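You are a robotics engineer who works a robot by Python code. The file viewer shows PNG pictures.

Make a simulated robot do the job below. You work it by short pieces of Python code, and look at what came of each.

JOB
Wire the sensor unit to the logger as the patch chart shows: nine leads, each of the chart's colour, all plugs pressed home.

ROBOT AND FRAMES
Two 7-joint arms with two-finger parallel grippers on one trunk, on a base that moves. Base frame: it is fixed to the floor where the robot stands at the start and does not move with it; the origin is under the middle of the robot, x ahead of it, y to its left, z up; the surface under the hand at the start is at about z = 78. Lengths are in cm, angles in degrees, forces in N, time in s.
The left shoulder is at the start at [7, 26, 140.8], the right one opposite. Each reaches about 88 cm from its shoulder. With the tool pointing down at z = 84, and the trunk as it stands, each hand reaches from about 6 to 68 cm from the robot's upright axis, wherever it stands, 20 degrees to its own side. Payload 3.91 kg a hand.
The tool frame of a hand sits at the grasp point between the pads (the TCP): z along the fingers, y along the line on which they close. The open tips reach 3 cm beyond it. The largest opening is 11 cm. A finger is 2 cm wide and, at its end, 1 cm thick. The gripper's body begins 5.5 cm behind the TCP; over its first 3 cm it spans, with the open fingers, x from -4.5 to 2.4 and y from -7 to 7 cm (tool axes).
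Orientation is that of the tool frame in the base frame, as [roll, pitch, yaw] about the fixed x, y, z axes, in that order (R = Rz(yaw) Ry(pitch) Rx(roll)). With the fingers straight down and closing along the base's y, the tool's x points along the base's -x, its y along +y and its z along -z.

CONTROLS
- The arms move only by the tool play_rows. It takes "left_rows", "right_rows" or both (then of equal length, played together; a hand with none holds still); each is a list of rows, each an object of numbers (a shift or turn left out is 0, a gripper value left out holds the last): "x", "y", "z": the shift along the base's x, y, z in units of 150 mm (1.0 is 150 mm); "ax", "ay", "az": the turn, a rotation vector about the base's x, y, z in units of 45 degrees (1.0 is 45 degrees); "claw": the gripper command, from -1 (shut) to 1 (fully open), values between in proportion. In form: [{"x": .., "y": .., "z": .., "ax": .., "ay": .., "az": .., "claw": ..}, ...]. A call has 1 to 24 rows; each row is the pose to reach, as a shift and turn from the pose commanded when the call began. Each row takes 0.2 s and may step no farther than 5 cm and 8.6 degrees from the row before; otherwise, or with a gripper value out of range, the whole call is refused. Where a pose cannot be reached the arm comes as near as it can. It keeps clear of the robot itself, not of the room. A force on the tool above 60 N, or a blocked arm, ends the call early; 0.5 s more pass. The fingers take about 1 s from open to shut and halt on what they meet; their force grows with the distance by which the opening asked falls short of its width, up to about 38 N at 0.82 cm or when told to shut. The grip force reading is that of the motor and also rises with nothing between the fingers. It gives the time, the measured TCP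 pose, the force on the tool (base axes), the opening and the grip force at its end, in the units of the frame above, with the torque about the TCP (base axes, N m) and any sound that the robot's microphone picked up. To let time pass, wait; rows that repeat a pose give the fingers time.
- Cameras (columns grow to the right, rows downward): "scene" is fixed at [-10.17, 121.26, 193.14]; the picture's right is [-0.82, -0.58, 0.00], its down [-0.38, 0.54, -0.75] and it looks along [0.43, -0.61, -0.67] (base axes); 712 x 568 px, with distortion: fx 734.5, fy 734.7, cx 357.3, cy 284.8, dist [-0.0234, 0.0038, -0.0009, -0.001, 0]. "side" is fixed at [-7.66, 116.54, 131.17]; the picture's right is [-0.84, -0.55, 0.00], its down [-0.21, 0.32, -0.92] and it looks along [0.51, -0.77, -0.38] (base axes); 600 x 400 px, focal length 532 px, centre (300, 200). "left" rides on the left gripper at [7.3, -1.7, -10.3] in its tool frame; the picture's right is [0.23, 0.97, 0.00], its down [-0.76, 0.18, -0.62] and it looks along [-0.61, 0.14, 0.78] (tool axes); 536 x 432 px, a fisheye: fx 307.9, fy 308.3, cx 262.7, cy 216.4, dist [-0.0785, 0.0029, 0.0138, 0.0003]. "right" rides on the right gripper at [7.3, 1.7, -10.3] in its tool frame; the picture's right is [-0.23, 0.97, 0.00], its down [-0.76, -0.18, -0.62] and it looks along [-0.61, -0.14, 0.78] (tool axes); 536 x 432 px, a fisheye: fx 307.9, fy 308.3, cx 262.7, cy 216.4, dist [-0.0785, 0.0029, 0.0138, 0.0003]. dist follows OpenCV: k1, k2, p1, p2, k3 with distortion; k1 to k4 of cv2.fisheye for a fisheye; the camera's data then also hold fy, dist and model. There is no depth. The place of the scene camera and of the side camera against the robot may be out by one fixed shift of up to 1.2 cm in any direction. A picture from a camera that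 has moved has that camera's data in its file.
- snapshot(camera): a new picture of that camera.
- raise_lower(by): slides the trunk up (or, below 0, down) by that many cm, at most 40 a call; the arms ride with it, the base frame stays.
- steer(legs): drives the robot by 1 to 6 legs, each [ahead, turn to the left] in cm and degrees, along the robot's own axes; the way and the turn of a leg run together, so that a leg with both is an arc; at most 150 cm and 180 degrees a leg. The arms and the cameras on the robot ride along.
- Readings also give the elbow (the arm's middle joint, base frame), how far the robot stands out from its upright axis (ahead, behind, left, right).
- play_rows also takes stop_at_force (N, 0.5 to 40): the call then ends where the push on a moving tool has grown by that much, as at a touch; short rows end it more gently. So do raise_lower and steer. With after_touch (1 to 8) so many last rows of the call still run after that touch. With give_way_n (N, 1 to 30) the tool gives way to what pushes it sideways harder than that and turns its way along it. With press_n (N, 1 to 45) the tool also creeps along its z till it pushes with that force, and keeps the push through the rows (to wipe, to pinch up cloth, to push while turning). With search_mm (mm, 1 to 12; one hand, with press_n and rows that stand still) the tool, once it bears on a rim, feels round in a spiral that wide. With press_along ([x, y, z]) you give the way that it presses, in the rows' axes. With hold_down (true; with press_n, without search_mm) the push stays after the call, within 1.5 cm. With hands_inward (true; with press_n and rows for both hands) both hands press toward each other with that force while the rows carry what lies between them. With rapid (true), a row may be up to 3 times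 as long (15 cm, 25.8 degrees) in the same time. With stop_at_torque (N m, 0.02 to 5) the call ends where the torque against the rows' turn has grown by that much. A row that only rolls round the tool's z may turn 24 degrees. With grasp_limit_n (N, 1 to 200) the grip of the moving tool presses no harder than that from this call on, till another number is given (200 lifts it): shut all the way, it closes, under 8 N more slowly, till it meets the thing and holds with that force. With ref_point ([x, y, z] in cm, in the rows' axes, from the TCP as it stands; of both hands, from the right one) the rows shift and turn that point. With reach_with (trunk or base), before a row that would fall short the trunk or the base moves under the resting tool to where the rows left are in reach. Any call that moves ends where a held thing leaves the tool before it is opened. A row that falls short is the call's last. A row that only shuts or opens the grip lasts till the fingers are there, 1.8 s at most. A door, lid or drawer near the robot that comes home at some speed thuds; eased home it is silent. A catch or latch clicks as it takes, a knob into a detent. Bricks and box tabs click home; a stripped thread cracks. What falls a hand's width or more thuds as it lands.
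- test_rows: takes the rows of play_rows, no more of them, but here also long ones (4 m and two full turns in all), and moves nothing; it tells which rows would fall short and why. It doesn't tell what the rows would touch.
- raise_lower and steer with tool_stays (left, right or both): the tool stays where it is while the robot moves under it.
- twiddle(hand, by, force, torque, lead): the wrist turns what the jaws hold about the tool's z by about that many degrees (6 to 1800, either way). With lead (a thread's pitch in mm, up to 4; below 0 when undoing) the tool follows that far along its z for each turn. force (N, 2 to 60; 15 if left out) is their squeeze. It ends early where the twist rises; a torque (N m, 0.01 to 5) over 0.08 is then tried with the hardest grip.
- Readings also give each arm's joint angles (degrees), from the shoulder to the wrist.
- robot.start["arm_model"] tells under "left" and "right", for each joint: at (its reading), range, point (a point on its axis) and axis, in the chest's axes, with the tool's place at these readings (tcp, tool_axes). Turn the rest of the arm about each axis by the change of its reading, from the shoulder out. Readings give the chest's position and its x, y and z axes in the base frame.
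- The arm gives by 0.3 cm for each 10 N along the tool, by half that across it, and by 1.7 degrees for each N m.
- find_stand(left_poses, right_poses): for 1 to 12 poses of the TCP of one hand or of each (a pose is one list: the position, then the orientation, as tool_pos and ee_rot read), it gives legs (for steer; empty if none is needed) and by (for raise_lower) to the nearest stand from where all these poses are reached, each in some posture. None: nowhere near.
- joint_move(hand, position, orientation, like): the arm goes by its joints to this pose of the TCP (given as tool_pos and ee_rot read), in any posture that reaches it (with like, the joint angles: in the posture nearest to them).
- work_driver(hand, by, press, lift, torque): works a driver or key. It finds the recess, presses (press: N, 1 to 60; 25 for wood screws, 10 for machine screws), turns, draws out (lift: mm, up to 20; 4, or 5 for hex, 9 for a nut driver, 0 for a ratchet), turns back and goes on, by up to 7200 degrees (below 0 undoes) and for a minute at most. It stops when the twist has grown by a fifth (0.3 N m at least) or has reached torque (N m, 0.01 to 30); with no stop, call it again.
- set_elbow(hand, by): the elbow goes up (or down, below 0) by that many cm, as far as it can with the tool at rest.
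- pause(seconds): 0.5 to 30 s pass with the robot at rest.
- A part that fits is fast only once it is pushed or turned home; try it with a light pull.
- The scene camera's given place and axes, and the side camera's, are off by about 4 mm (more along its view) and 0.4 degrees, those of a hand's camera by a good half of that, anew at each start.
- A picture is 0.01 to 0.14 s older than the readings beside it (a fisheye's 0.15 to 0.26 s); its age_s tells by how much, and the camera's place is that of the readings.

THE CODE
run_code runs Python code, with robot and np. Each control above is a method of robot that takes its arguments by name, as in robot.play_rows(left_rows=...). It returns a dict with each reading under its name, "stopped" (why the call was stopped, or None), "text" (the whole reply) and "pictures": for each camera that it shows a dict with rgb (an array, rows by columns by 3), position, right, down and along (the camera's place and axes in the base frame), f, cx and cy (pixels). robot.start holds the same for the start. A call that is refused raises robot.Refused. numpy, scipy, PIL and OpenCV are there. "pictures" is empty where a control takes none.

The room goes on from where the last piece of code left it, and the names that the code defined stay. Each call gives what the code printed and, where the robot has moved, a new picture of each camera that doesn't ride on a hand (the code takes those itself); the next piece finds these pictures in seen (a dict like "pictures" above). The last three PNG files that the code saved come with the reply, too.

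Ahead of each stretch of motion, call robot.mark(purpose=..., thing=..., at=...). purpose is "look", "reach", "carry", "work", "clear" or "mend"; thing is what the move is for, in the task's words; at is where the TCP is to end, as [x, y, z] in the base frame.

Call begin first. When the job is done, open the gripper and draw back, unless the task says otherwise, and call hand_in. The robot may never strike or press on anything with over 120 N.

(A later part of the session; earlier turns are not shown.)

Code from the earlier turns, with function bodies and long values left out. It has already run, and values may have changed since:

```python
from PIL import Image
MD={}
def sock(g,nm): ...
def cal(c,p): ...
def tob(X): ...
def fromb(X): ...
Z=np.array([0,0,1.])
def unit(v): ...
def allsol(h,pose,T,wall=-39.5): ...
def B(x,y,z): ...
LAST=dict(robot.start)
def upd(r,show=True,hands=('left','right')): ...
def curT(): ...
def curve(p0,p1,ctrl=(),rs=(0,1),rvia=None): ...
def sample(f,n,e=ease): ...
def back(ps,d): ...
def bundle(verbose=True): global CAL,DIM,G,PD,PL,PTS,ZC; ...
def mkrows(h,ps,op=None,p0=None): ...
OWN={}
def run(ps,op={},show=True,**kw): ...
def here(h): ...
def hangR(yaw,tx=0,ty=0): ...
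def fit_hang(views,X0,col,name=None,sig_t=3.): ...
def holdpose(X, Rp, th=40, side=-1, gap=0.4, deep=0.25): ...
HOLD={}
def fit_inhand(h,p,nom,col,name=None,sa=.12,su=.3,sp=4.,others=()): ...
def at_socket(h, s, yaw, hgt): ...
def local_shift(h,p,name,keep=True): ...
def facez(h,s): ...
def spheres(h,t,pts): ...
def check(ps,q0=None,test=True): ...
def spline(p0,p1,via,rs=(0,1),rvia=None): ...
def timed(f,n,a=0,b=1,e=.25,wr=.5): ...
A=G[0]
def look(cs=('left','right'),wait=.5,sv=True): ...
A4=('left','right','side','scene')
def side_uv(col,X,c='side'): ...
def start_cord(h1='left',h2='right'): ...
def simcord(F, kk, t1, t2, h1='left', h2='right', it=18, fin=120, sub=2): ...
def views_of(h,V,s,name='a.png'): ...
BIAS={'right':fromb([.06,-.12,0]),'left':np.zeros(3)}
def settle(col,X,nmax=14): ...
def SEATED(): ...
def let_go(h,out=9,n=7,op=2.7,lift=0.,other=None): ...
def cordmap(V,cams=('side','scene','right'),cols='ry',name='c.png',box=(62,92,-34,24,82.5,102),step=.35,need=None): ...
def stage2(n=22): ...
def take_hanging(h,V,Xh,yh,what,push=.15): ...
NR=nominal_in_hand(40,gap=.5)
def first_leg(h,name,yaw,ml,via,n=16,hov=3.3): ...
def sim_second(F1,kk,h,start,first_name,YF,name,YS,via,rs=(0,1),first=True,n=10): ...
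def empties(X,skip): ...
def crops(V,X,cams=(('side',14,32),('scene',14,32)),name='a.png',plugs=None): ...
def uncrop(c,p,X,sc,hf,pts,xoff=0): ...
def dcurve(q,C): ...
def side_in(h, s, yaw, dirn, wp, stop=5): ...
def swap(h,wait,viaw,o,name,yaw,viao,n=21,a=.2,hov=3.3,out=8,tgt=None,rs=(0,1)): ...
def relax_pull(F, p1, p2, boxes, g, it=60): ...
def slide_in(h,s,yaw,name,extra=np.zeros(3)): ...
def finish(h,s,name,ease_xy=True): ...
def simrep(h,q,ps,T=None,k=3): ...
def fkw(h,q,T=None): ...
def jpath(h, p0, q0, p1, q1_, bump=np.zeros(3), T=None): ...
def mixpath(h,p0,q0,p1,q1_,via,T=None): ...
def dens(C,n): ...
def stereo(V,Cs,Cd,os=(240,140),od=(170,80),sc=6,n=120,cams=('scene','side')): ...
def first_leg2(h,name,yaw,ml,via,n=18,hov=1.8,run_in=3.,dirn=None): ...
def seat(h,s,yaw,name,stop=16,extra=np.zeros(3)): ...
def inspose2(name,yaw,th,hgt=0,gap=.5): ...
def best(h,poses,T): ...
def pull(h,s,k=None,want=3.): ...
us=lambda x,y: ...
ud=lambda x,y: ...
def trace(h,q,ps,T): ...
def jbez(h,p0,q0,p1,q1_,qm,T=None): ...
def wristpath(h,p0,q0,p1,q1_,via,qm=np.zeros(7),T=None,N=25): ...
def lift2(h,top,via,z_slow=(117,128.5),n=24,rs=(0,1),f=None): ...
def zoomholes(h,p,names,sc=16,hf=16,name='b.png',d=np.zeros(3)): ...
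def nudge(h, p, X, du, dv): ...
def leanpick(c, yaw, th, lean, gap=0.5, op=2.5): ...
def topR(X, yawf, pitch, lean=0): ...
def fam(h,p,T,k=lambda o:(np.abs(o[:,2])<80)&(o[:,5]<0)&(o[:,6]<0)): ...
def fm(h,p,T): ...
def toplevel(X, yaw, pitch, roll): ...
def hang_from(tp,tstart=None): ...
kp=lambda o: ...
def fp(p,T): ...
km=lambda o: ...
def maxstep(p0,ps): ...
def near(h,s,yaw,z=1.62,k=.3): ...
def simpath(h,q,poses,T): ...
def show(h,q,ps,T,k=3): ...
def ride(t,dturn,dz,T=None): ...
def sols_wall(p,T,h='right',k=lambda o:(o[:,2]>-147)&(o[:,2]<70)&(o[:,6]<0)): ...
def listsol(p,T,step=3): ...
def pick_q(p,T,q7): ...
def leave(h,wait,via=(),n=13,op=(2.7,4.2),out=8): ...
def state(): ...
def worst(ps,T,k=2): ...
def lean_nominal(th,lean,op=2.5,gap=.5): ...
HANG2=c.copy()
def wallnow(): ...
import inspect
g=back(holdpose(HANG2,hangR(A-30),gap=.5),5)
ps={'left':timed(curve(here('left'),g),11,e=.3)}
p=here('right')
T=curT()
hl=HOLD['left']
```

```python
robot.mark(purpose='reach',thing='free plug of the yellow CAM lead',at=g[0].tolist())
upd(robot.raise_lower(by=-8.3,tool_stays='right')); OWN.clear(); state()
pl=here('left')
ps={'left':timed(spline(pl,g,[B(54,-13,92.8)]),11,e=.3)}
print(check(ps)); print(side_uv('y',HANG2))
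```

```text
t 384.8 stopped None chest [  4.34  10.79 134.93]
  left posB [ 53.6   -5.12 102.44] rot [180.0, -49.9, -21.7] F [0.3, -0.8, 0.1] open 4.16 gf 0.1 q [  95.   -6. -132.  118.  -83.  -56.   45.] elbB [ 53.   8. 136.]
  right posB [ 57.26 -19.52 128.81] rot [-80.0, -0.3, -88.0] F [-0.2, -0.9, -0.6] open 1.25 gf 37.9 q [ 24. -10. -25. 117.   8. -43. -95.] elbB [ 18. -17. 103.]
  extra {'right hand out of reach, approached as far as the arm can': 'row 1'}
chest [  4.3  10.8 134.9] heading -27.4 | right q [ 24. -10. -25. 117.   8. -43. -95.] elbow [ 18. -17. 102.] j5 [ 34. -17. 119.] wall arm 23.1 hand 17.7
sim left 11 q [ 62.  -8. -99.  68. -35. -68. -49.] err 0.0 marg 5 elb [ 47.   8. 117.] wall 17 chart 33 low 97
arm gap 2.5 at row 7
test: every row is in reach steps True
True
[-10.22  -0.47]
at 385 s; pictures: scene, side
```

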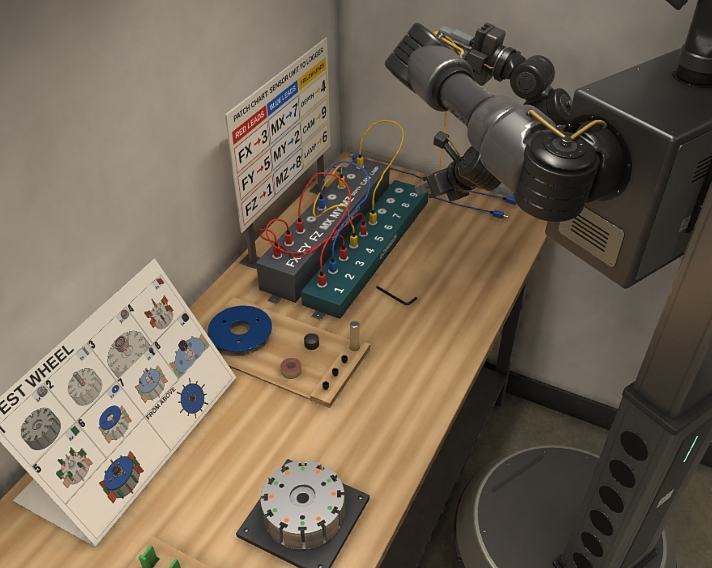

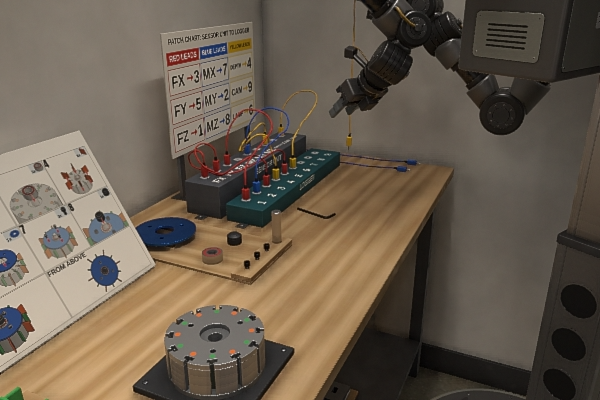

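```python
robot.mark(purpose='reach',thing='free plug of the yellow CAM lead',at=g[0].tolist())
r=run(ps)
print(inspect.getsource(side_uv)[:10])
settle('y',HANG2,20)
V=look(A4,wait=0)
X,yh,tl=fit_hang([('left',V['left']),('side',V['side']),('scene',V['scene'])],HANG2,'y','a.png')
```

```text
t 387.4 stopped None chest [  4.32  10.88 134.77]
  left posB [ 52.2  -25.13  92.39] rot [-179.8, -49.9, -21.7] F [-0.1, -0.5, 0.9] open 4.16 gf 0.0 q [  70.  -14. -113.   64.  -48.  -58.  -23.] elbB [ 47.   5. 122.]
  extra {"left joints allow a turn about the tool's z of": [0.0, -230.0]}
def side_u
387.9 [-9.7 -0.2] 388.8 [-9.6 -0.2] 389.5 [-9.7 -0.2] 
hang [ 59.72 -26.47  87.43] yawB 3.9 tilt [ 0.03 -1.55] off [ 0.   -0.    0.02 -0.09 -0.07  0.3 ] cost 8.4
at 389 s; pictures: scene, side, l.png, r.png, a.png
```

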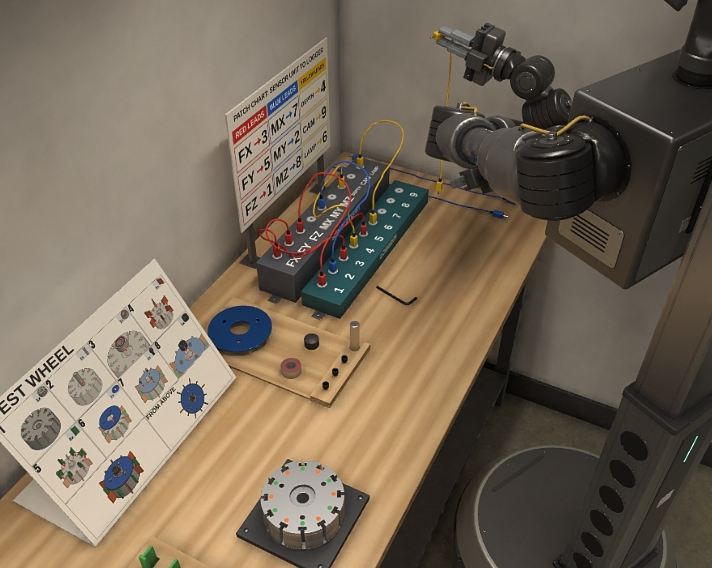

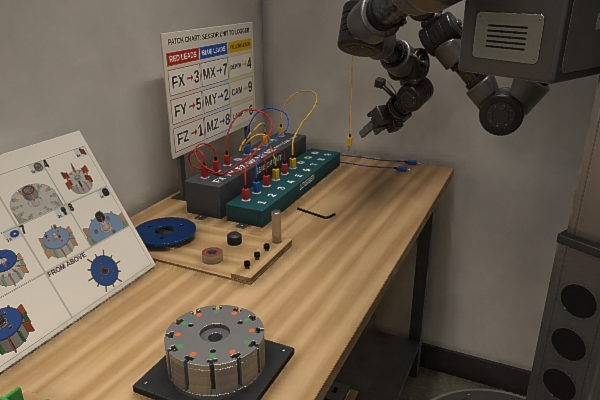

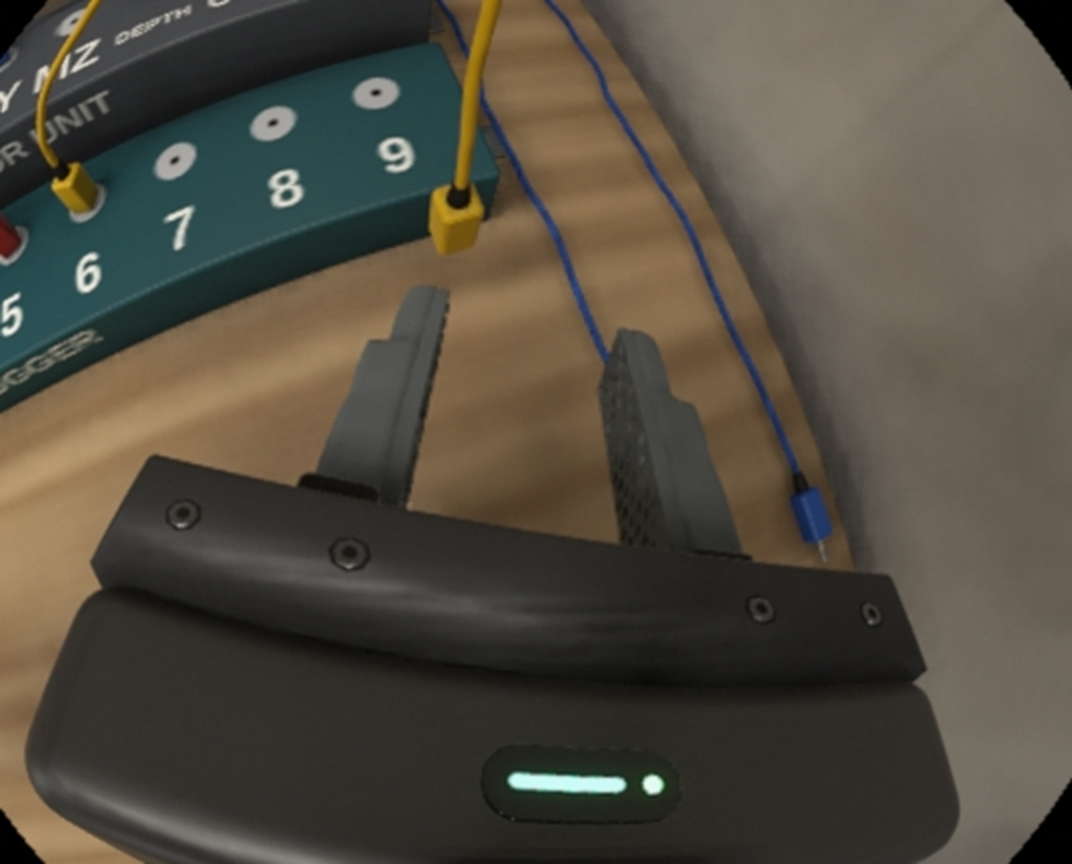

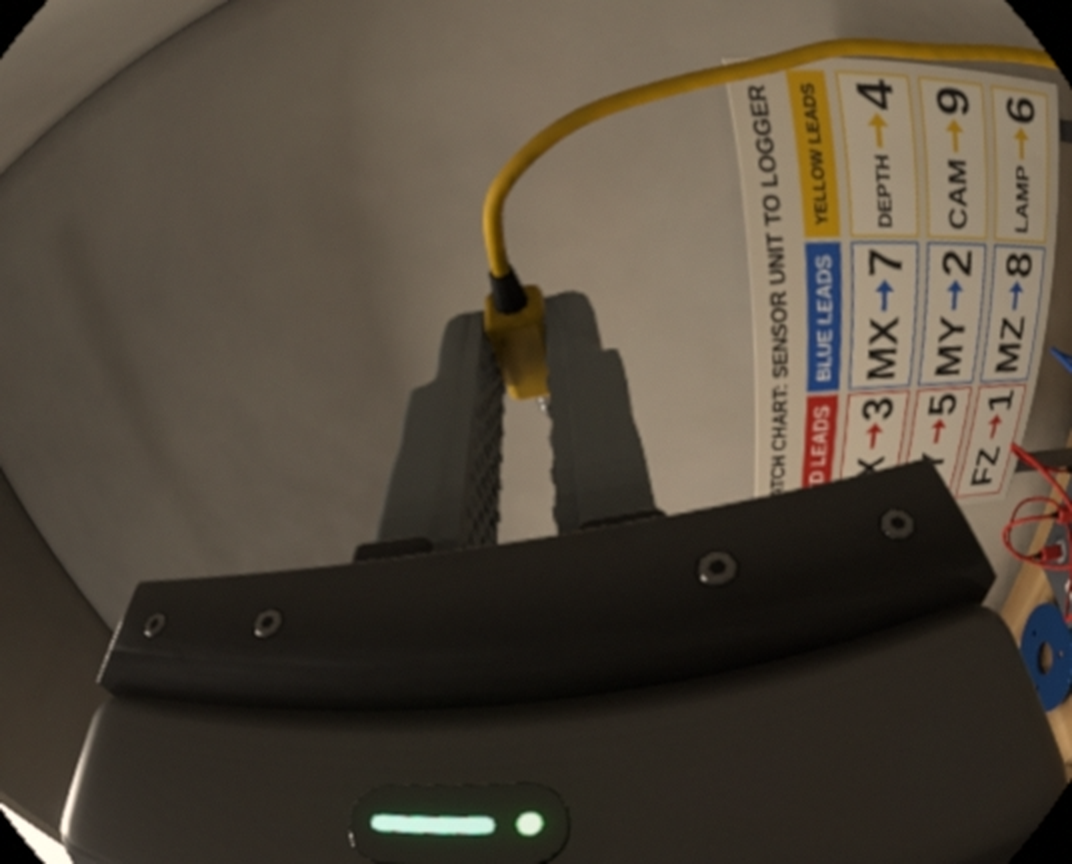

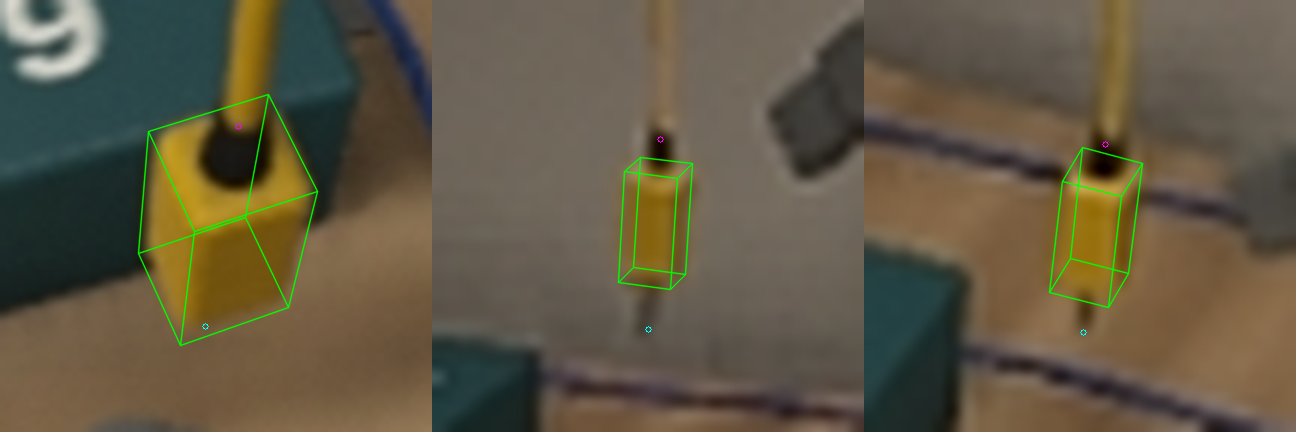

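```python
XH=X.copy()
pc=cal('left',V['left']); Xg=XH+.15*unit(XH-pc['position'])
for yb in (3.9,-3,-10):
    gg=holdpose(Xg,hangR(A+yb),gap=.5)
    ps_=sample(curve(here('left'),gg,[back(gg,3.5)[0]],rs=(0,.7)),8)
    print(yb,tob(gg[0]),check({'left':ps_+[gg,gg]}),maxstep(here('left'),ps_))
```

```text
sim left 10 q [ 49. -23. -80.  30.  16. -78. -92.] err 3.8 marg 0 elb [ 37.   3. 113.] wall 11 chart 31 low 94
arm gap 2.3 at row 3
test: left hand would fall short: row 5, 6, 7, 8, 9, 10 (row 5: the arm would meet the robot's body; short by 1.2 cm and 9.0 degrees; the last pose is in reach with the trunk moved by -15.0 cm; with reach_with the robot looks for a place from which the rows are in reach) steps False
3.9 [ 57.81 -26.63  89.09] False (np.float64(1.1230984583775492), np.float64(9.763239894827251))
sim left 10 q [ 52. -23. -85.  29.  -2. -69. -78.] err 0.4 marg 0 elb [ 38.   3. 114.] wall 12 chart 31 low 94
arm gap 2.5 at row 0
test: left hand would fall short: row 5, 6, 7, 8, 9, 10 (row 5: the arm would meet the robot's body; short by 0.5 cm and 3.0 degrees; the last pose is in reach with the trunk moved by -15.0 cm; with reach_with the robot looks for a place from which the rows are in reach) steps True
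-3 [ 57.8  -26.39  89.09] False (np.float64(1.1263997025913328), np.float64(7.777682909614877))
sim left 10 q [ 52. -18. -87.  37.  -6. -69. -76.] err 0.0 marg 5 elb [ 40.   5. 114.] wall 13 chart 31 low 94
arm gap 2.5 at row 0
test: every row is in reach steps True
-10 [ 57.83 -26.15  89.09] True (np.float64(1.1273988688558698), np.float64(5.76336880282202))
at 389 s; pictures: scene, side
```

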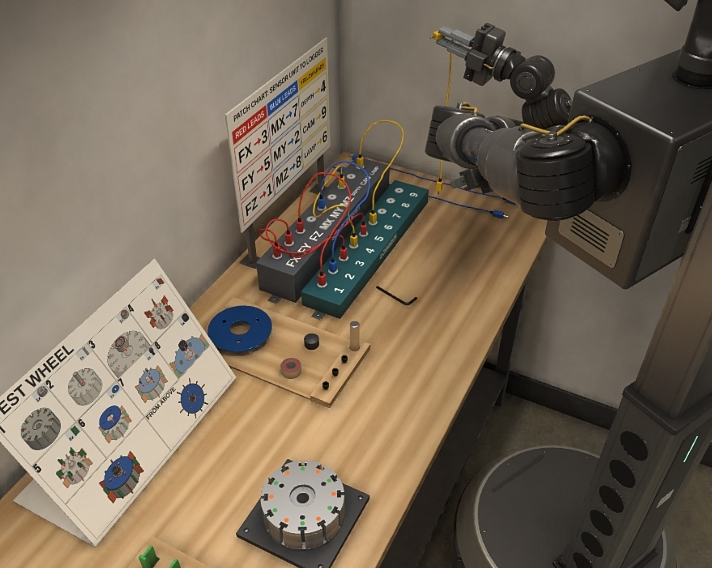

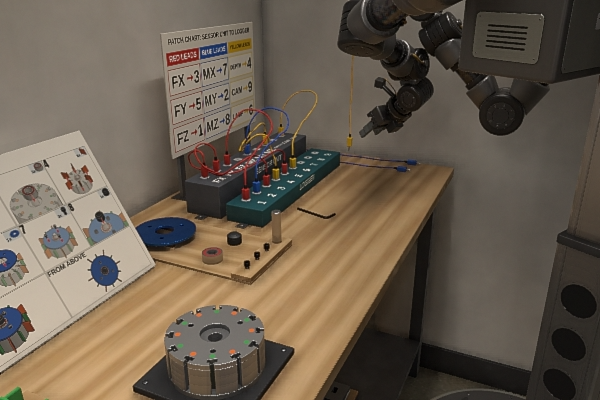

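```python
gg=holdpose(Xg,hangR(A-86),gap=.5); pl=here('left')
pre=back(gg,4.2)
f=spline(pl,gg,[B(55.3,-22.2,92.9),back(gg,3.6)[0]+fromb([-.5,0,0]),back(gg,1.6)[0]],rs=(0,.72))
ps_=timed(f,13,e=.25,wr=.25)
print(tob(gg[0]),check({'left':ps_+[gg,gg]}),maxstep(pl,ps_))
q=show('left',LAST['left_joint angles'],ps_,curT(),2)
# finger clearance to the plug
for p,R in ps_:
    loc=R.T@(XH-p); print(loc.round(1),end=' ')
T=curT()
for p in ps_[::3]+[gg]:
    sp=spheres('left',p,np.zeros((8,3)))[:7]; print('gap to yellow near leg',min(np.linalg.norm(sp[:,:3]-np.array(c),axis=1).__sub__(sp[:,3]).min() for c in [(68,-19,96),(69,-14,90),(69.5,-23,99.5),(70.8,-11,86)]).round(1))
```

```text
sim left 15 q [  73.    1. -132.   55.    4.    1.  -81.] err 0.0 marg 13 elb [ 53.  13. 122.] wall 17 chart 25 low 94
arm gap 2.3 at row 0
test: every row is in reach steps True
[ 59.65 -24.51  89.09] True (np.float64(1.766238460537798), np.float64(7.298656259784395))
  0 [ 52. -25.  92.] [  66  -10 -104   67  -42  -64  -38] e0.0 m12 elb [ 47.   7. 119.] j5 [ 43. -15. 111.] wall 16.9
  2 [ 53. -24.  93.] [  70   -5 -110   75  -35  -58  -42] e0.0 m18 elb [ 51.   9. 121.] j5 [ 45. -11. 111.] wall 19.2
  4 [ 55. -23.  93.] [  77    0 -124   81  -18  -46  -51] e0.0 m22 elb [ 54.  12. 125.] j5 [ 48.  -7. 111.] wall 20.6
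  6 [ 56. -22.  93.] [  81    4 -132   80   -3  -31  -65] e0.0 m15 elb [ 55.  14. 127.] j5 [ 53.  -3. 110.] wall 21.4
  8 [ 58. -22.  92.] [  79    6 -132   72    3  -12  -78] e0.0 m15 elb [ 56.  16. 125.] j5 [ 57.  -1. 109.] wall 21.5
  10 [ 60. -24.  90.] [  75    2 -132   59    4   -1  -81] e0.0 m15 elb [ 54.  14. 123.] j5 [ 58.  -3. 107.] wall 19.2
  12 [ 60. -25.  89.] [  73    1 -132   55    4    1  -81] e0.0 m15 elb [ 53.  13. 122.] j5 [ 58.  -4. 106.] wall 18.4
[ 0.7 -2.6  8.6] [ 0.5 -2.3  8.6] [ 0.2 -2.   8.5] [-0.1 -1.8  8.4] [-0.3 -1.6  8.2] [-0.4 -1.4  8. ] [-0.4 -1.2  7.7] [-0.3 -0.8  7.3] [-0.1 -0.5  6.7] [ 0.  -0.1  5.4] [-0.   0.1  3.6] [-0.   0.1  2.7] [-0.   0.1  2.6] gap to yellow near leg 14.9
gap to yellow near leg 12.2
gap to yellow near leg 7.6
gap to yellow near leg 2.3
gap to yellow near leg 1.6
gap to yellow near leg 1.6
at 389 s; pictures: scene, side
```

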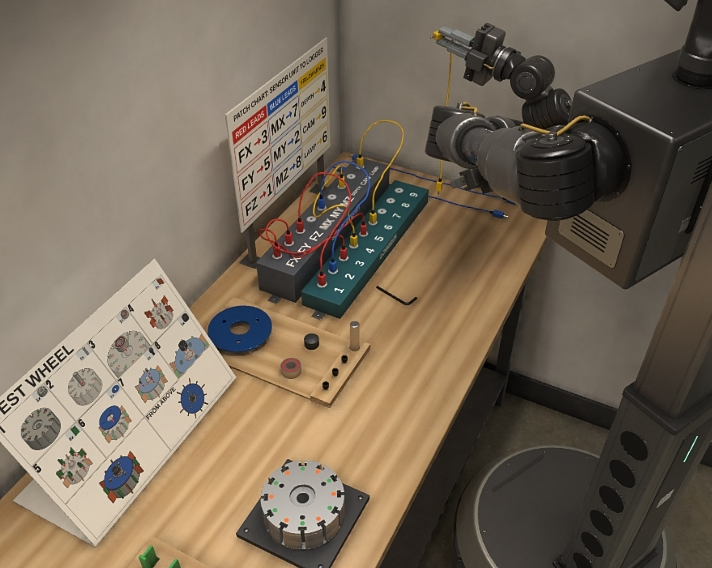

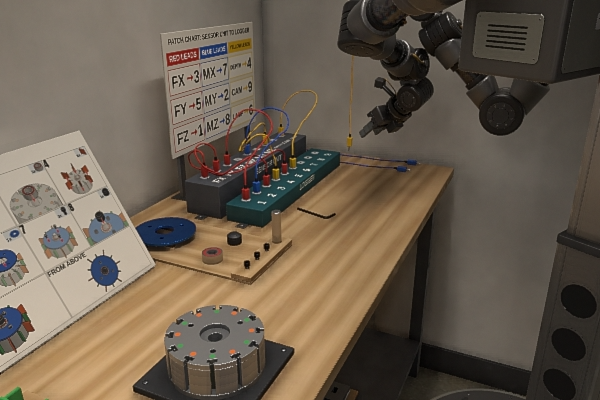

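```python
robot.mark(purpose='reach',thing='free plug of the yellow CAM lead',at=gg[0].tolist())
r=run({'left':ps_+[gg,gg]},{'left':[None]*(len(ps_)+1)+[0]})
V=look(A4)
HOLD['left'],im=fit_inhand('left',V['left'],NR,'y',True,sp=.5,others=[('side',V['side']),('scene',V['scene'])])
Image.fromarray(im).save('a.png'); print(HOLD['left'][0],LAST['left_opening'])
```

```text
t 393.2 stopped None chest [  4.28  10.76 134.66]
  left posB [ 59.67 -24.53  89.15] rot [179.9, -49.9, -77.6] F [-0.3, 0.5, 0.1] open 1.27 gf 37.8 q [  72.    2. -125.   56.   -0.    1.  -87.] elbB [ 53.  14. 121.]
  extra {'left_mean force': [-0.19, -0.02, -0.04], 'right_mean force': [0.21, 0.0, -0.4], "left joints allow a turn about the tool's z of": [100.0, -310.0]}
inhand left da,du,pitch [ 0.18 -0.18  0.87] res px [ 0.3 -0.   0.8 -0.1  0.4  0.3  0.1  0.2] [-1, -1, -1, 1, 1, 1, 1, 1]
[-0.12  0.    2.93] 1.27
at 394 s; pictures: scene, side, l.png, r.png, a.png
```

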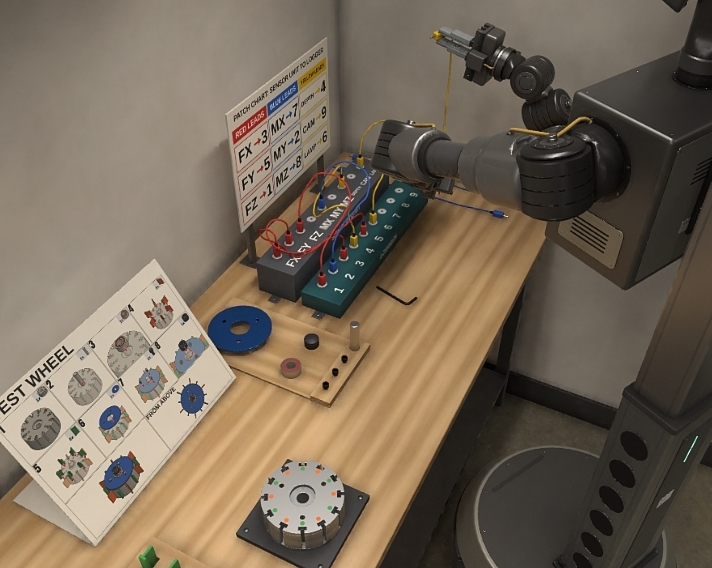

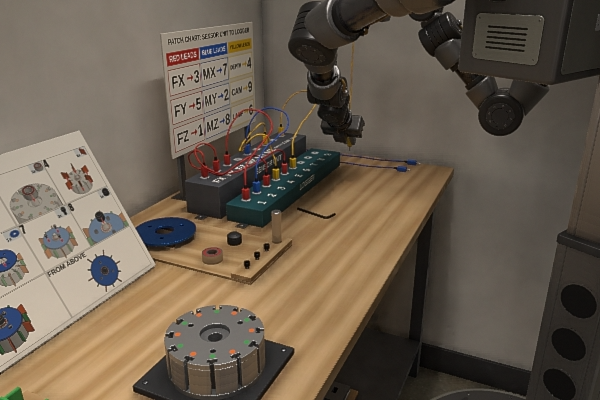

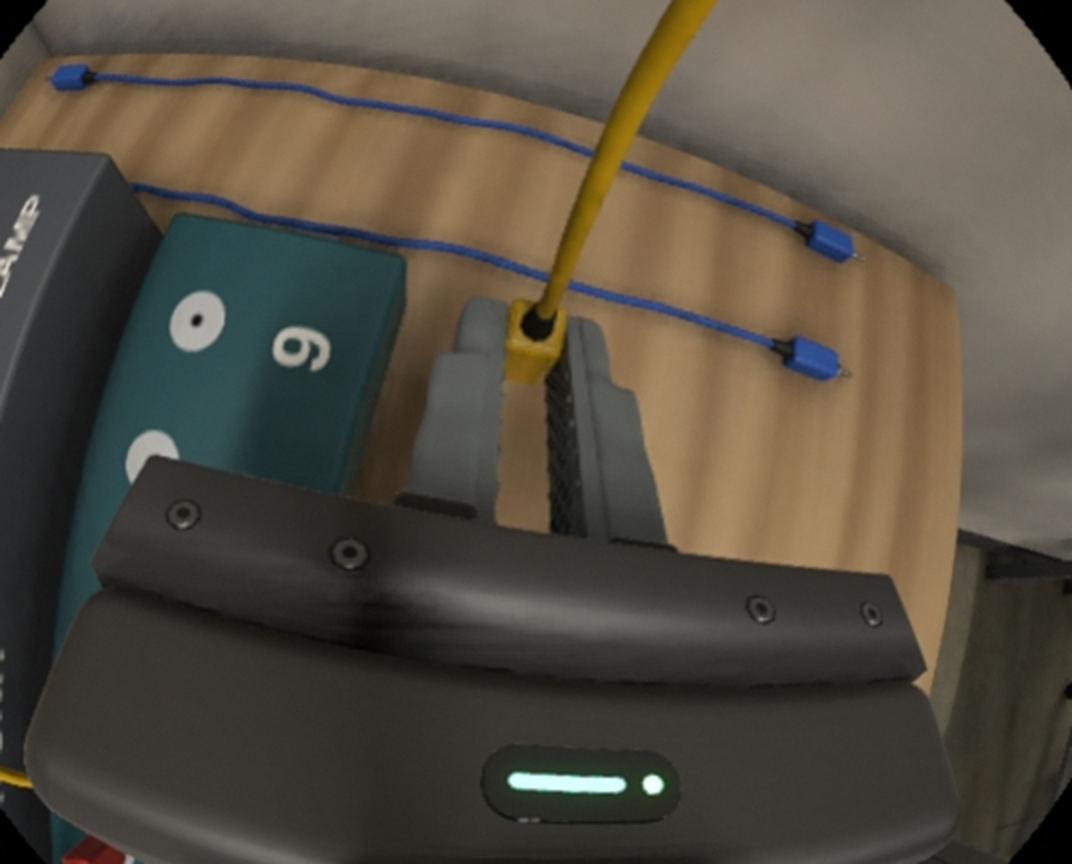

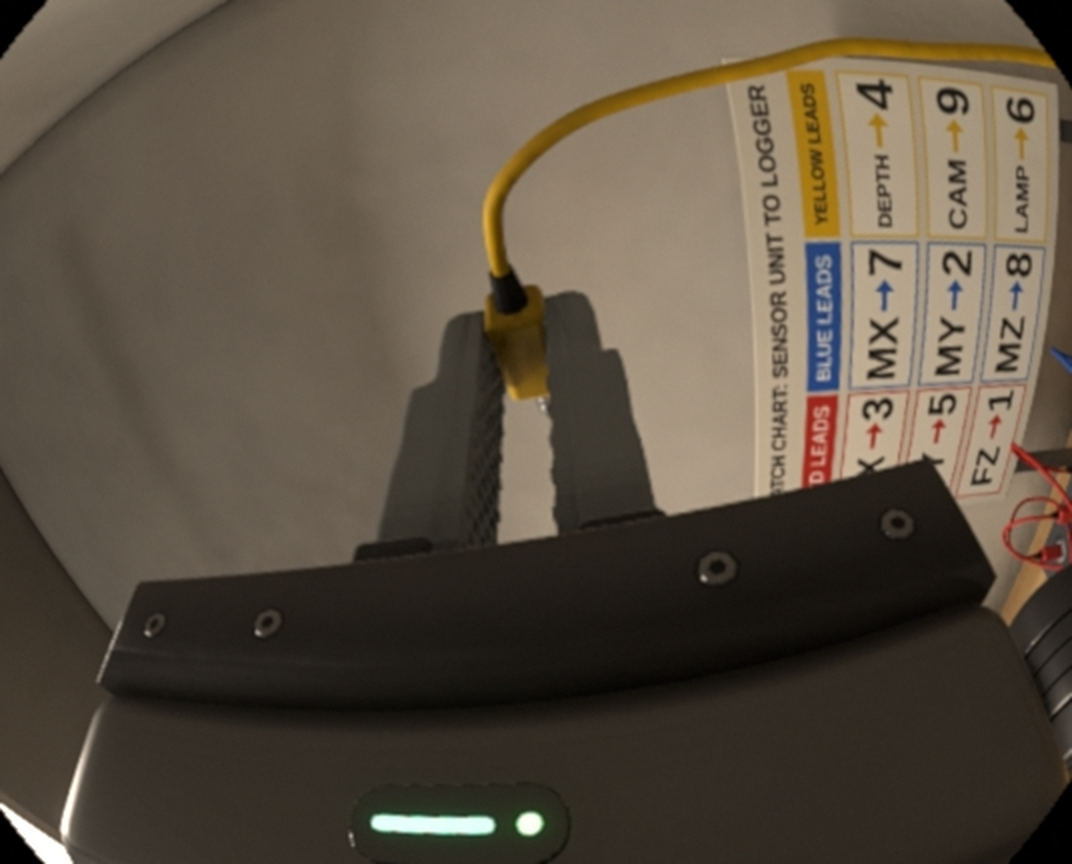

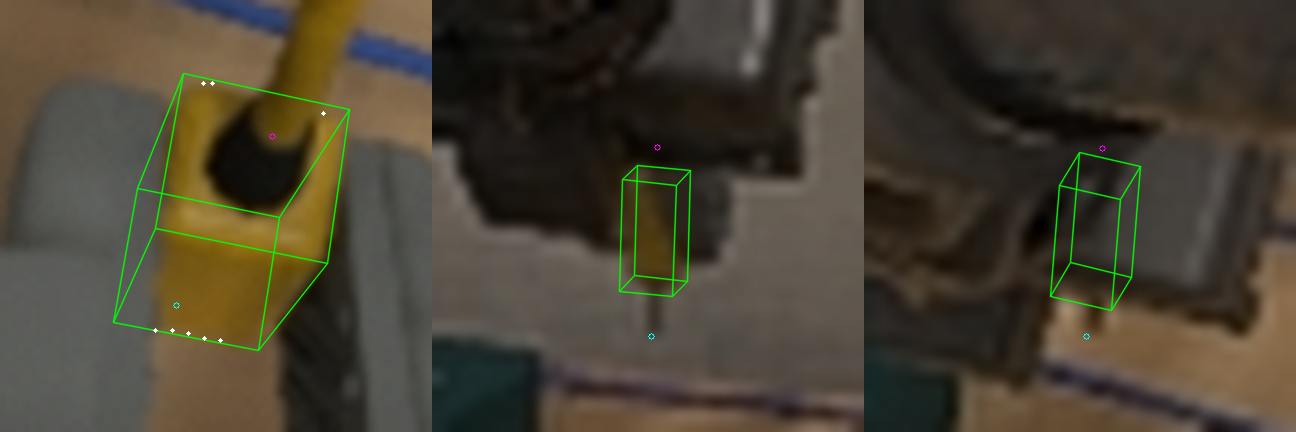

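```python
VB=V
T=curT(); DZ=127.4-T[0][2]; T1=(T[0]+Z*DZ,T[1]); print(DZ)
pl=here('left'); pr=here('right'); pr1=(pr[0]+Z*DZ,pr[1])
print('left at lowered trunk'); o=simpath('left',np.array(LAST['left_joint angles'],float),[pl],(T[0]+Z*DZ/2,T[1])); o=simpath('left',o[-1][0],[pl],T1); ql1=o[-1][0]; print(ql1.round(0),o[-1][1])
s8=sock(G,'S8'); l9=sock(G,'L9')
tl_=at_socket('left',s8,-45,3.3); print(tob(tl_[0]))
fl=spline(pl,tl_,[B(59.5,-24,97),B(62.5,-22.5,105.5),B(70,-20,108),B(77.5,-19,103),B(80.3,-19.6,96.5)],rs=(.1,.75))
psl=timed(fl,20,e=.25); print(maxstep(pl,psl))
ql=show('left',ql1,psl,T1,2)
for yaw in (-10,0,10,20):
    t=at_socket('right',l9,yaw,2); print('yaw',yaw,tob(t[0])); listsol(t,T1,5)
```

```text
-7.259999999999991
left at lowered trunk
[  81.    6. -123.   69.   -5.   -4.  -83.] 0.0019329946520439002
[ 80.8  -19.8   93.25]
(np.float64(3.414609928086644), np.float64(4.5488237648419885))
  1 [ 60. -25.  90.] [  82    7 -123   70   -6   -4  -82] e0.0 m24 elb [ 56.  15. 120.] j5 [ 59.  -4. 107.] wall 18.5
  3 [ 59. -24.  94.] [  87    9 -121   77  -10   -7  -79] e0.0 m25 elb [ 57.  16. 124.] j5 [ 59.  -4. 112.] wall 18.7
  5 [ 60. -24. 100.] [  93   11 -118   85  -17  -14  -70] e0.0 m29 elb [ 58.  17. 128.] j5 [ 58.  -4. 118.] wall 19.3
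  7 [ 62. -23. 105.] [  98   12 -115   88  -25  -18  -60] e0.0 m31 elb [ 58.  18. 132.] j5 [ 58.  -4. 123.] wall 20.4
  9 [ 66. -21. 108.] [ 101   13 -114   86  -31  -19  -53] e0.0 m32 elb [ 58.  19. 133.] j5 [ 59.  -3. 126.] wall 22.0
  11 [ 72. -20. 108.] [ 100   13 -114   79  -33  -19  -50] e0.0 m32 elb [ 58.  19. 133.] j5 [ 62.  -3. 126.] wall 23.6
  13 [ 76. -19. 104.] [  96   11 -116   68  -32  -18  -51] e0.0 m30 elb [ 58.  17. 130.] j5 [ 64.  -4. 123.] wall 24.3
  15 [ 80. -19.  98.] [  89    7 -119   53  -25  -12  -56] e0.0 m28 elb [ 57.  15. 125.] j5 [ 67.  -5. 117.] wall 23.9
  17 [ 81. -20.  94.] [  83    3 -120   42  -20   -8  -59] e0.0 m26 elb [ 55.  13. 121.] j5 [ 67.  -5. 112.] wall 23.5
  19 [ 81. -20.  93.] [  82    2 -121   40  -20   -7  -59] e0.0 m25 elb [ 55.  12. 120.] j5 [ 67.  -5. 111.] wall 23.5
yaw -10 [ 68.   -26.03  86.77]
   [  29   -5  -27   59    6  -13 -171] m1 wall 17.8 [ 19. -21.  96. -22.]
   [  31   -2  -35   59   10  -14 -164] m8 wall 17.2 [ 19. -23.  96. -22.]
   [  33    0  -43   58   13  -15 -156] m16 wall 15.4 [ 19. -24.  97. -22.]
   [  36    3  -51   58   16  -17 -148] m23 wall 13.7 [ 20. -26.  98. -23.]
   [  39    5  -60   58   18  -19 -141] m28 wall 12.2 [ 20. -28.  99. -23.]
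   [  42    7  -68   57   21  -21 -134] m29 wall 10.8 [ 21. -29. 100. -24.]
   [  45    8  -76   57   23  -23 -126] m31 wall 9.6 [ 22. -30. 101. -24.]
   [  49    9  -85   57   25  -25 -119] m31 wall 8.6 [ 23. -31. 103. -24.]
   [  52    9  -93   57   26  -28 -111] m32 wall 7.9 [ 24. -32. 104. -25.]
   [  56    9 -101   56   27  -30 -104] m32 wall 7.3 [ 25. -32. 106. -25.]
   [  59    9 -109   56   27  -33  -96] m31 wall 7.0 [ 26. -33. 107. -26.]
   [  62    8 -117   56   27  -36  -88] m30 wall 7.0 [ 27. -33. 109. -26.]
   [  65    7 -124   56   26  -38  -81] m22 wall 7.1 [ 28. -33. 110. -27.]
   [  68    5 -131   57   25  -41  -74] m16 wall 7.5 [ 29. -32. 111. -27.]
   [  71    3 -137   57   24  -43  -66] m9 wall 8.1 [ 30. -32. 113. -27.]
   [  73    1 -143   57   22  -45  -58] m3 wall 8.8 [ 30. -31. 114. -27.]
yaw 0 [ 67.95 -26.52  86.77]
   [  31   -2  -22   57   -9  -11 -171] m1 wall 14.2 [ 19. -23.  96. -27.]
   [  32    1  -30   58   -6  -10 -164] m8 wall 14.2 [ 19. -25.  97. -27.]
   [  34    4  -39   58   -2  -10 -156] m16 wall 13.0 [ 19. -27.  98. -27.]
   [  37    6  -47   58    2  -10 -148] m23 wall 11.4 [ 19. -28.  98. -27.]
   [  40    8  -56   58    6  -10 -141] m31 wall 9.9 [ 20. -30.  99. -27.]
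   [  43   10  -65   57   10  -11 -134] m33 wall 8.5 [ 20. -31. 101. -28.]
   [  46   11  -74   57   13  -12 -126] m34 wall 7.4 [ 21. -32. 102. -28.]
   [  49   12  -83   57   17  -14 -119] m35 wall 6.5 [ 22. -33. 103. -28.]
   [  53   12  -92   56   20  -15 -111] m35 wall 5.9 [ 23. -34. 105. -28.]
   [  57   12 -101   56   23  -18 -104] m35 wall 5.4 [ 24. -34. 106. -29.]
   [  60   12 -110   55   25  -20  -96] m34 wall 5.3 [ 25. -35. 108. -29.]
   [  63   10 -118   55   27  -23  -88] m28 wall 5.4 [ 26. -34. 109. -30.]
   [  66    9 -127   55   29  -26  -81] m20 wall 5.7 [ 27. -34. 111. -30.]
   [  69    7 -135   54   30  -29  -74] m11 wall 6.2 [ 28. -34. 112. -30.]
   [  72    5 -143   54   30  -32  -66] m3 wall 7.0 [ 29. -33. 113. -30.]
yaw 10 [ 68.   -27.02  86.77]
   [  35    1  -20   51  -23   -5 -171] m1 wall 9.5 [ 20. -26.  98. -32.]
   [  36    3  -29   52  -19   -3 -164] m8 wall 9.5 [ 20. -28.  99. -32.]
   [  38    6  -37   52  -15   -2 -156] m16 wall 9.6 [ 20. -29.  99. -32.]
   [  40    8  -46   53  -10    0 -148] m23 wall 9.3 [ 20. -30. 100. -32.]
   [  43   10  -55   53   -5    0 -141] m31 wall 8.1 [ 20. -32. 101. -31.]
   [  45   12  -64   53    0    1 -134] m34 wall 6.9 [ 21. -33. 102. -31.]
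   [  48   13  -73   53    5    0 -126] m36 wall 6.0 [ 21. -34. 103. -31.]
   [  51   14  -82   53   10    0 -119] m36 wall 5.3 [ 22. -34. 104. -32.]
   [  54   14  -91   53   15   -2 -111] m36 wall 4.8 [ 23. -35. 106. -32.]
   [  58   14 -100   52   19   -3 -104] m36 wall 4.6 [ 24. -35. 107. -32.]
   [  61   13 -110   51   23   -5  -96] m35 wall 4.5 [ 25. -35. 108. -32.]
   [  64   11 -119   50   27   -8  -88] m28 wall 4.7 [ 26. -35. 109. -33.]
   [  66   10 -128   49   30  -11  -81] m19 wall 5.1 [ 27. -35. 110. -33.]
   [  69    8 -137   49   33  -14  -74] m10 wall 5.7 [ 28. -34. 112. -33.]
   [  71    6 -146   48   36  -18  -66] m1 wall 6.5 [ 29. -33. 113. -34.]
yaw 20 [ 68.12 -27.49  86.77]
   [  43    3  -24   38  -34    5 -171] m1 wall 5.0 [ 23. -29. 102. -36.]
   [  44    5  -32   40  -30    8 -164] m8 wall 5.3 [ 23. -30. 102. -36.]
   [  45    7  -41   42  -25   10 -156] m16 wall 5.5 [ 22. -31. 102. -36.]
   [  46    9  -49   43  -19   12 -148] m23 wall 5.8 [ 22. -32. 103. -35.]
   [  48   11  -58   44  -14   14 -141] m31 wall 6.1 [ 22. -33. 103. -35.]
   [  50   12  -66   45   -8   15 -134] m34 wall 6.2 [ 22. -34. 104. -35.]
   [  52   13  -75   45   -2   15 -126] m35 wall 5.6 [ 23. -34. 105. -35.]
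   [  54   13  -83   45    4   15 -119] m36 wall 5.2 [ 23. -35. 106. -35.]
   [  56   13  -92   44   10   14 -111] m36 wall 5.0 [ 24. -35. 107. -35.]
   [  59   13 -100   44   16   13 -104] m35 wall 4.9 [ 24. -35. 107. -35.]
   [  61   12 -109   42   22   12  -96] m34 wall 5.1 [ 25. -35. 108. -35.]
   [  63   11 -117   41   27   10  -88] m29 wall 5.4 [ 26. -34. 109. -35.]
   [  64    9 -126   39   32    7  -81] m21 wall 5.7 [ 26. -34. 109. -35.]
   [  66    8 -135   37   36    4  -74] m12 wall 5.3 [ 27. -33. 110. -36.]
   [  67    6 -143   35   40    0  -66] m3 wall 4.9 [ 28. -33. 110. -36.]
at 394 s; pictures: none, as the robot has not moved
```

```python
F0_,kk=start_cord('right','left')
low=[(pr[0]+Z*DZ*k/4,pr[1]) for k in range(1,5)]
Fa,Xa=simcord(F0_,kk,low,[pl]*4,'right','left')
o=simpath('right',np.array(LAST['right_joint angles'],float),[pr1],T1); qr1=o[-1][0]; print(qr1.round(0))
Xs=[Xa]; opts={}
for nm,(X_,y_,p_,r_) in {'a':((67,-30,122),-14,6,-70),'b':((66,-31,120),-14,0,-40),'c':((64,-30,121),-12,4,-60),'d':((70,-31,121),-14,4,-60)}.items():
    tr=toplevel(X_,y_,p_,r_); psr=timed(curve(pr1,tr,[B(60,-29,123)]),20,0,.7,e=.28)
    Fb,Xb=simcord(Fa,kk,psr,psl,'right','left',it=10,sub=1); Xs.append(Xb); opts[nm]=(tr,psr,Fb)
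    ol=simpath('left',ql1,psl,T1); orr=simpath('right',qr1,psr,T1)
    SL_=[spheres('left',t,x[2]) for t,x in zip(psl,ol)]; SR_=[spheres('right',t,x[2]) for t,x in zip(psr,orr)]
    gap=[(np.linalg.norm(a[:,None,:3]-b[None,:,:3],axis=2)-a[:,None,3]-b[None,:,3]).min() for a,b in zip(SL_,SR_)]
    al=np.array(SR_); print(nm,'gap %.1f row %d'%(min(gap),np.argmin(gap)),'wall %.1f'%((al[...,1]-al[...,3]).min()+46),orr[-1][0].round(0),'err %.1f'%max(x[1] for x in orr),'cord low %.1f'%Xb[:,2].min())
    print(tob(Xb)[::3].round(0).tolist())
print(tob(Xa)[::3].round(0).tolist())
```

```text
[ 26.  -8. -27. 117.  10. -44. -94.]
a gap 4.3 row 7 wall 8.7 [  42.   -2.  -25.   94.   10.  -39. -102.] err 0.0 cord low 94.5
[[68.0, -33.0, 123.0], [67.0, -37.0, 121.0], [68.0, -37.0, 116.0], [70.0, -36.0, 112.0], [73.0, -34.0, 109.0], [75.0, -31.0, 106.0], [77.0, -28.0, 103.0], [80.0, -25.0, 101.0], [82.0, -22.0, 97.0]]
b gap 5.0 row 6 wall 8.7 [  45.    7.  -33.   96.   10.  -47. -120.] err 0.0 cord low 94.5
[[68.0, -33.0, 122.0], [67.0, -37.0, 121.0], [69.0, -38.0, 117.0], [71.0, -36.0, 113.0], [73.0, -34.0, 110.0], [76.0, -31.0, 107.0], [78.0, -28.0, 104.0], [80.0, -25.0, 101.0], [82.0, -22.0, 97.0]]
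c gap 4.8 row 7 wall 8.5 [  40.    3.  -27.  101.    7.  -44. -106.] err 0.0 cord low 94.5
[[65.0, -33.0, 123.0], [65.0, -37.0, 120.0], [67.0, -37.0, 116.0], [69.0, -35.0, 113.0], [72.0, -33.0, 109.0], [74.0, -30.0, 106.0], [77.0, -27.0, 104.0], [79.0, -25.0, 101.0], [82.0, -22.0, 97.0]]
d gap 4.0 row 7 wall 8.0 [  46.   -1.  -28.   86.   10.  -37. -107.] err 0.0 cord low 94.5
[[71.0, -34.0, 123.0], [70.0, -38.0, 121.0], [71.0, -39.0, 116.0], [72.0, -37.0, 112.0], [74.0, -35.0, 109.0], [76.0, -32.0, 106.0], [78.0, -29.0, 103.0], [80.0, -25.0, 101.0], [82.0, -22.0, 97.0]]
[[59.0, -23.0, 122.0], [58.0, -27.0, 121.0], [56.0, -31.0, 118.0], [56.0, -33.0, 114.0], [56.0, -35.0, 110.0], [57.0, -34.0, 105.0], [58.0, -32.0, 101.0], [59.0, -30.0, 97.0], [60.0, -27.0, 93.0]]
at 394 s; pictures: none, as the robot has not moved
```

```python
robot.mark(purpose='carry',thing='yellow lead plug to the CAM socket',at=tl_[0].tolist())
upd(robot.raise_lower(by=-7.3,tool_stays='left')); OWN.clear(); state()
pl=here('left'); pr=here('right')
fl=spline(pl,tl_,[B(59.5,-24,97),B(62.5,-22.5,105.5),B(70,-20,108),B(77.5,-19,103),B(80.3,-19.6,96.5)],rs=(.1,.75))
tr=toplevel((66,-31,117.5),-14,-2,-40)
ps={'left':timed(fl,20,e=.25),'right':timed(curve(pr,tr,[B(60,-30,122)]),20,0,.75,e=.28)}
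print(check(ps))
```

```text
t 395.5 stopped None chest [  4.3   10.79 127.75]
  left posB [ 59.58 -24.45  89.19] rot [179.9, -49.9, -77.6] F [0.1, 0.2, -0.2] open 1.27 gf 38.6 q [  80.    7. -121.   68.   -6.   -4.  -85.] elbB [ 56.  15. 119.]
  right posB [ 57.4  -19.53 121.55] rot [-80.0, -0.3, -88.0] F [0.8, -0.4, 0.3] open 1.25 gf 38.0 q [ 24. -10. -25. 117.   8. -43. -95.] elbB [ 18. -16.  95.]
chest [  4.3  10.8 127.8] heading -27.4 | right q [ 24. -10. -25. 117.   8. -43. -95.] elbow [ 18. -17.  95.] j5 [ 34. -17. 112.] wall arm 23.1 hand 17.7
sim left 20 q [  81.    2. -119.   39.  -20.   -8.  -62.] err 0.0 marg 25 elb [ 55.  12. 120.] wall 19 chart 8 low 94
sim right 20 q [  43.    7.  -33.   95.   10.  -46. -120.] err 0.0 marg 15 elb [ 22. -31. 102.] wall 9 chart 22 low 89
arm gap 4.5 at row 6
test: every row is in reach steps True
True
at 395 s; pictures: scene, side
```

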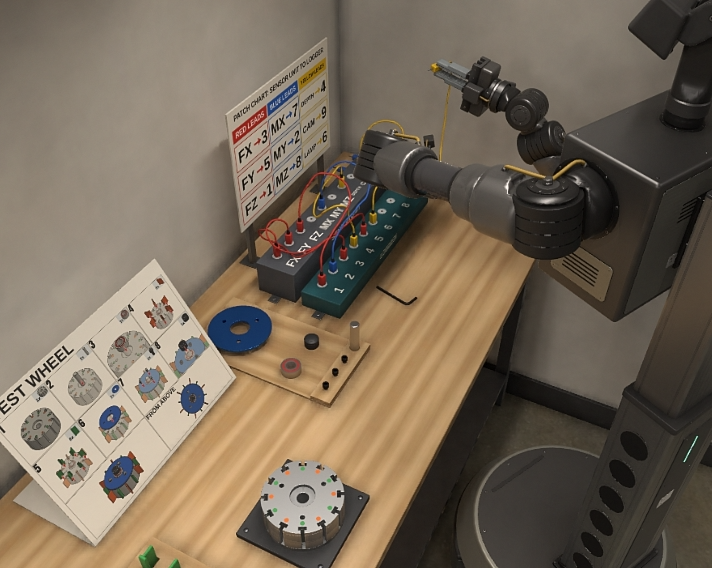

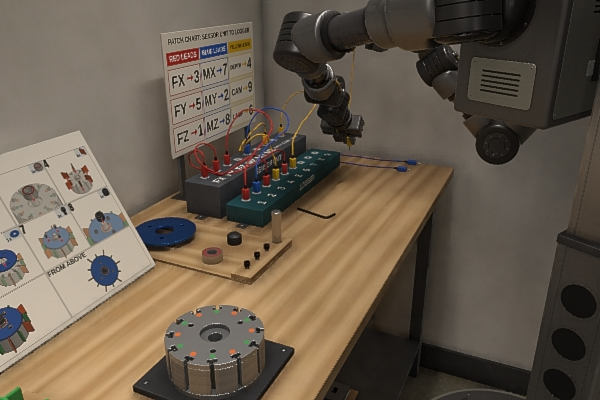

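```python
robot.mark(purpose='carry',thing='yellow lead plug to the CAM socket',at=tl_[0].tolist())
r=run(ps)
V=look(A4)
HOLD['left']=fit_inhand('left',V['left'],NR,'y',None,sp=.5)
s=local_shift('left',V['left'],'S8')+BIAS['left']; print(facez('left',s))
views_of('left',V,s)
```

```text
t 399.7 stopped None chest [  4.21  10.68 127.43]
  left posB [ 80.87 -20.01  93.22] rot [179.9, -49.4, -36.6] F [0.6, 0.8, -0.8] open 1.27 gf 38.9 q [  81.    2. -118.   39.  -20.   -8.  -62.] elbB [ 55.  12. 120.]
  right posB [ 66.13 -31.1  117.47] rot [-93.3, -49.7, -92.9] F [-0.6, -0.3, 0.1] open 1.25 gf 37.9 q [  43.    6.  -32.   95.    9.  -46. -121.] elbB [ 22. -30. 101.]
  extra {"left joints allow a turn about the tool's z of": [130.0, -320.0], "right joints allow a turn about the tool's z of": [70.0, -170.0]}
inhand left da,du,pitch [ 0.15 -0.17  0.66] res px [ 0.2 -0.1  3.2  0.4  0.1  0.1  0.1  0.1] [-1, -1, -1, 1, 1, 1, 1, 1]
local S8 [0. 0. 0.] []
[ 0.13 -0.19  3.41]
at 400 s; pictures: scene, side, l.png, r.png, a.png
```

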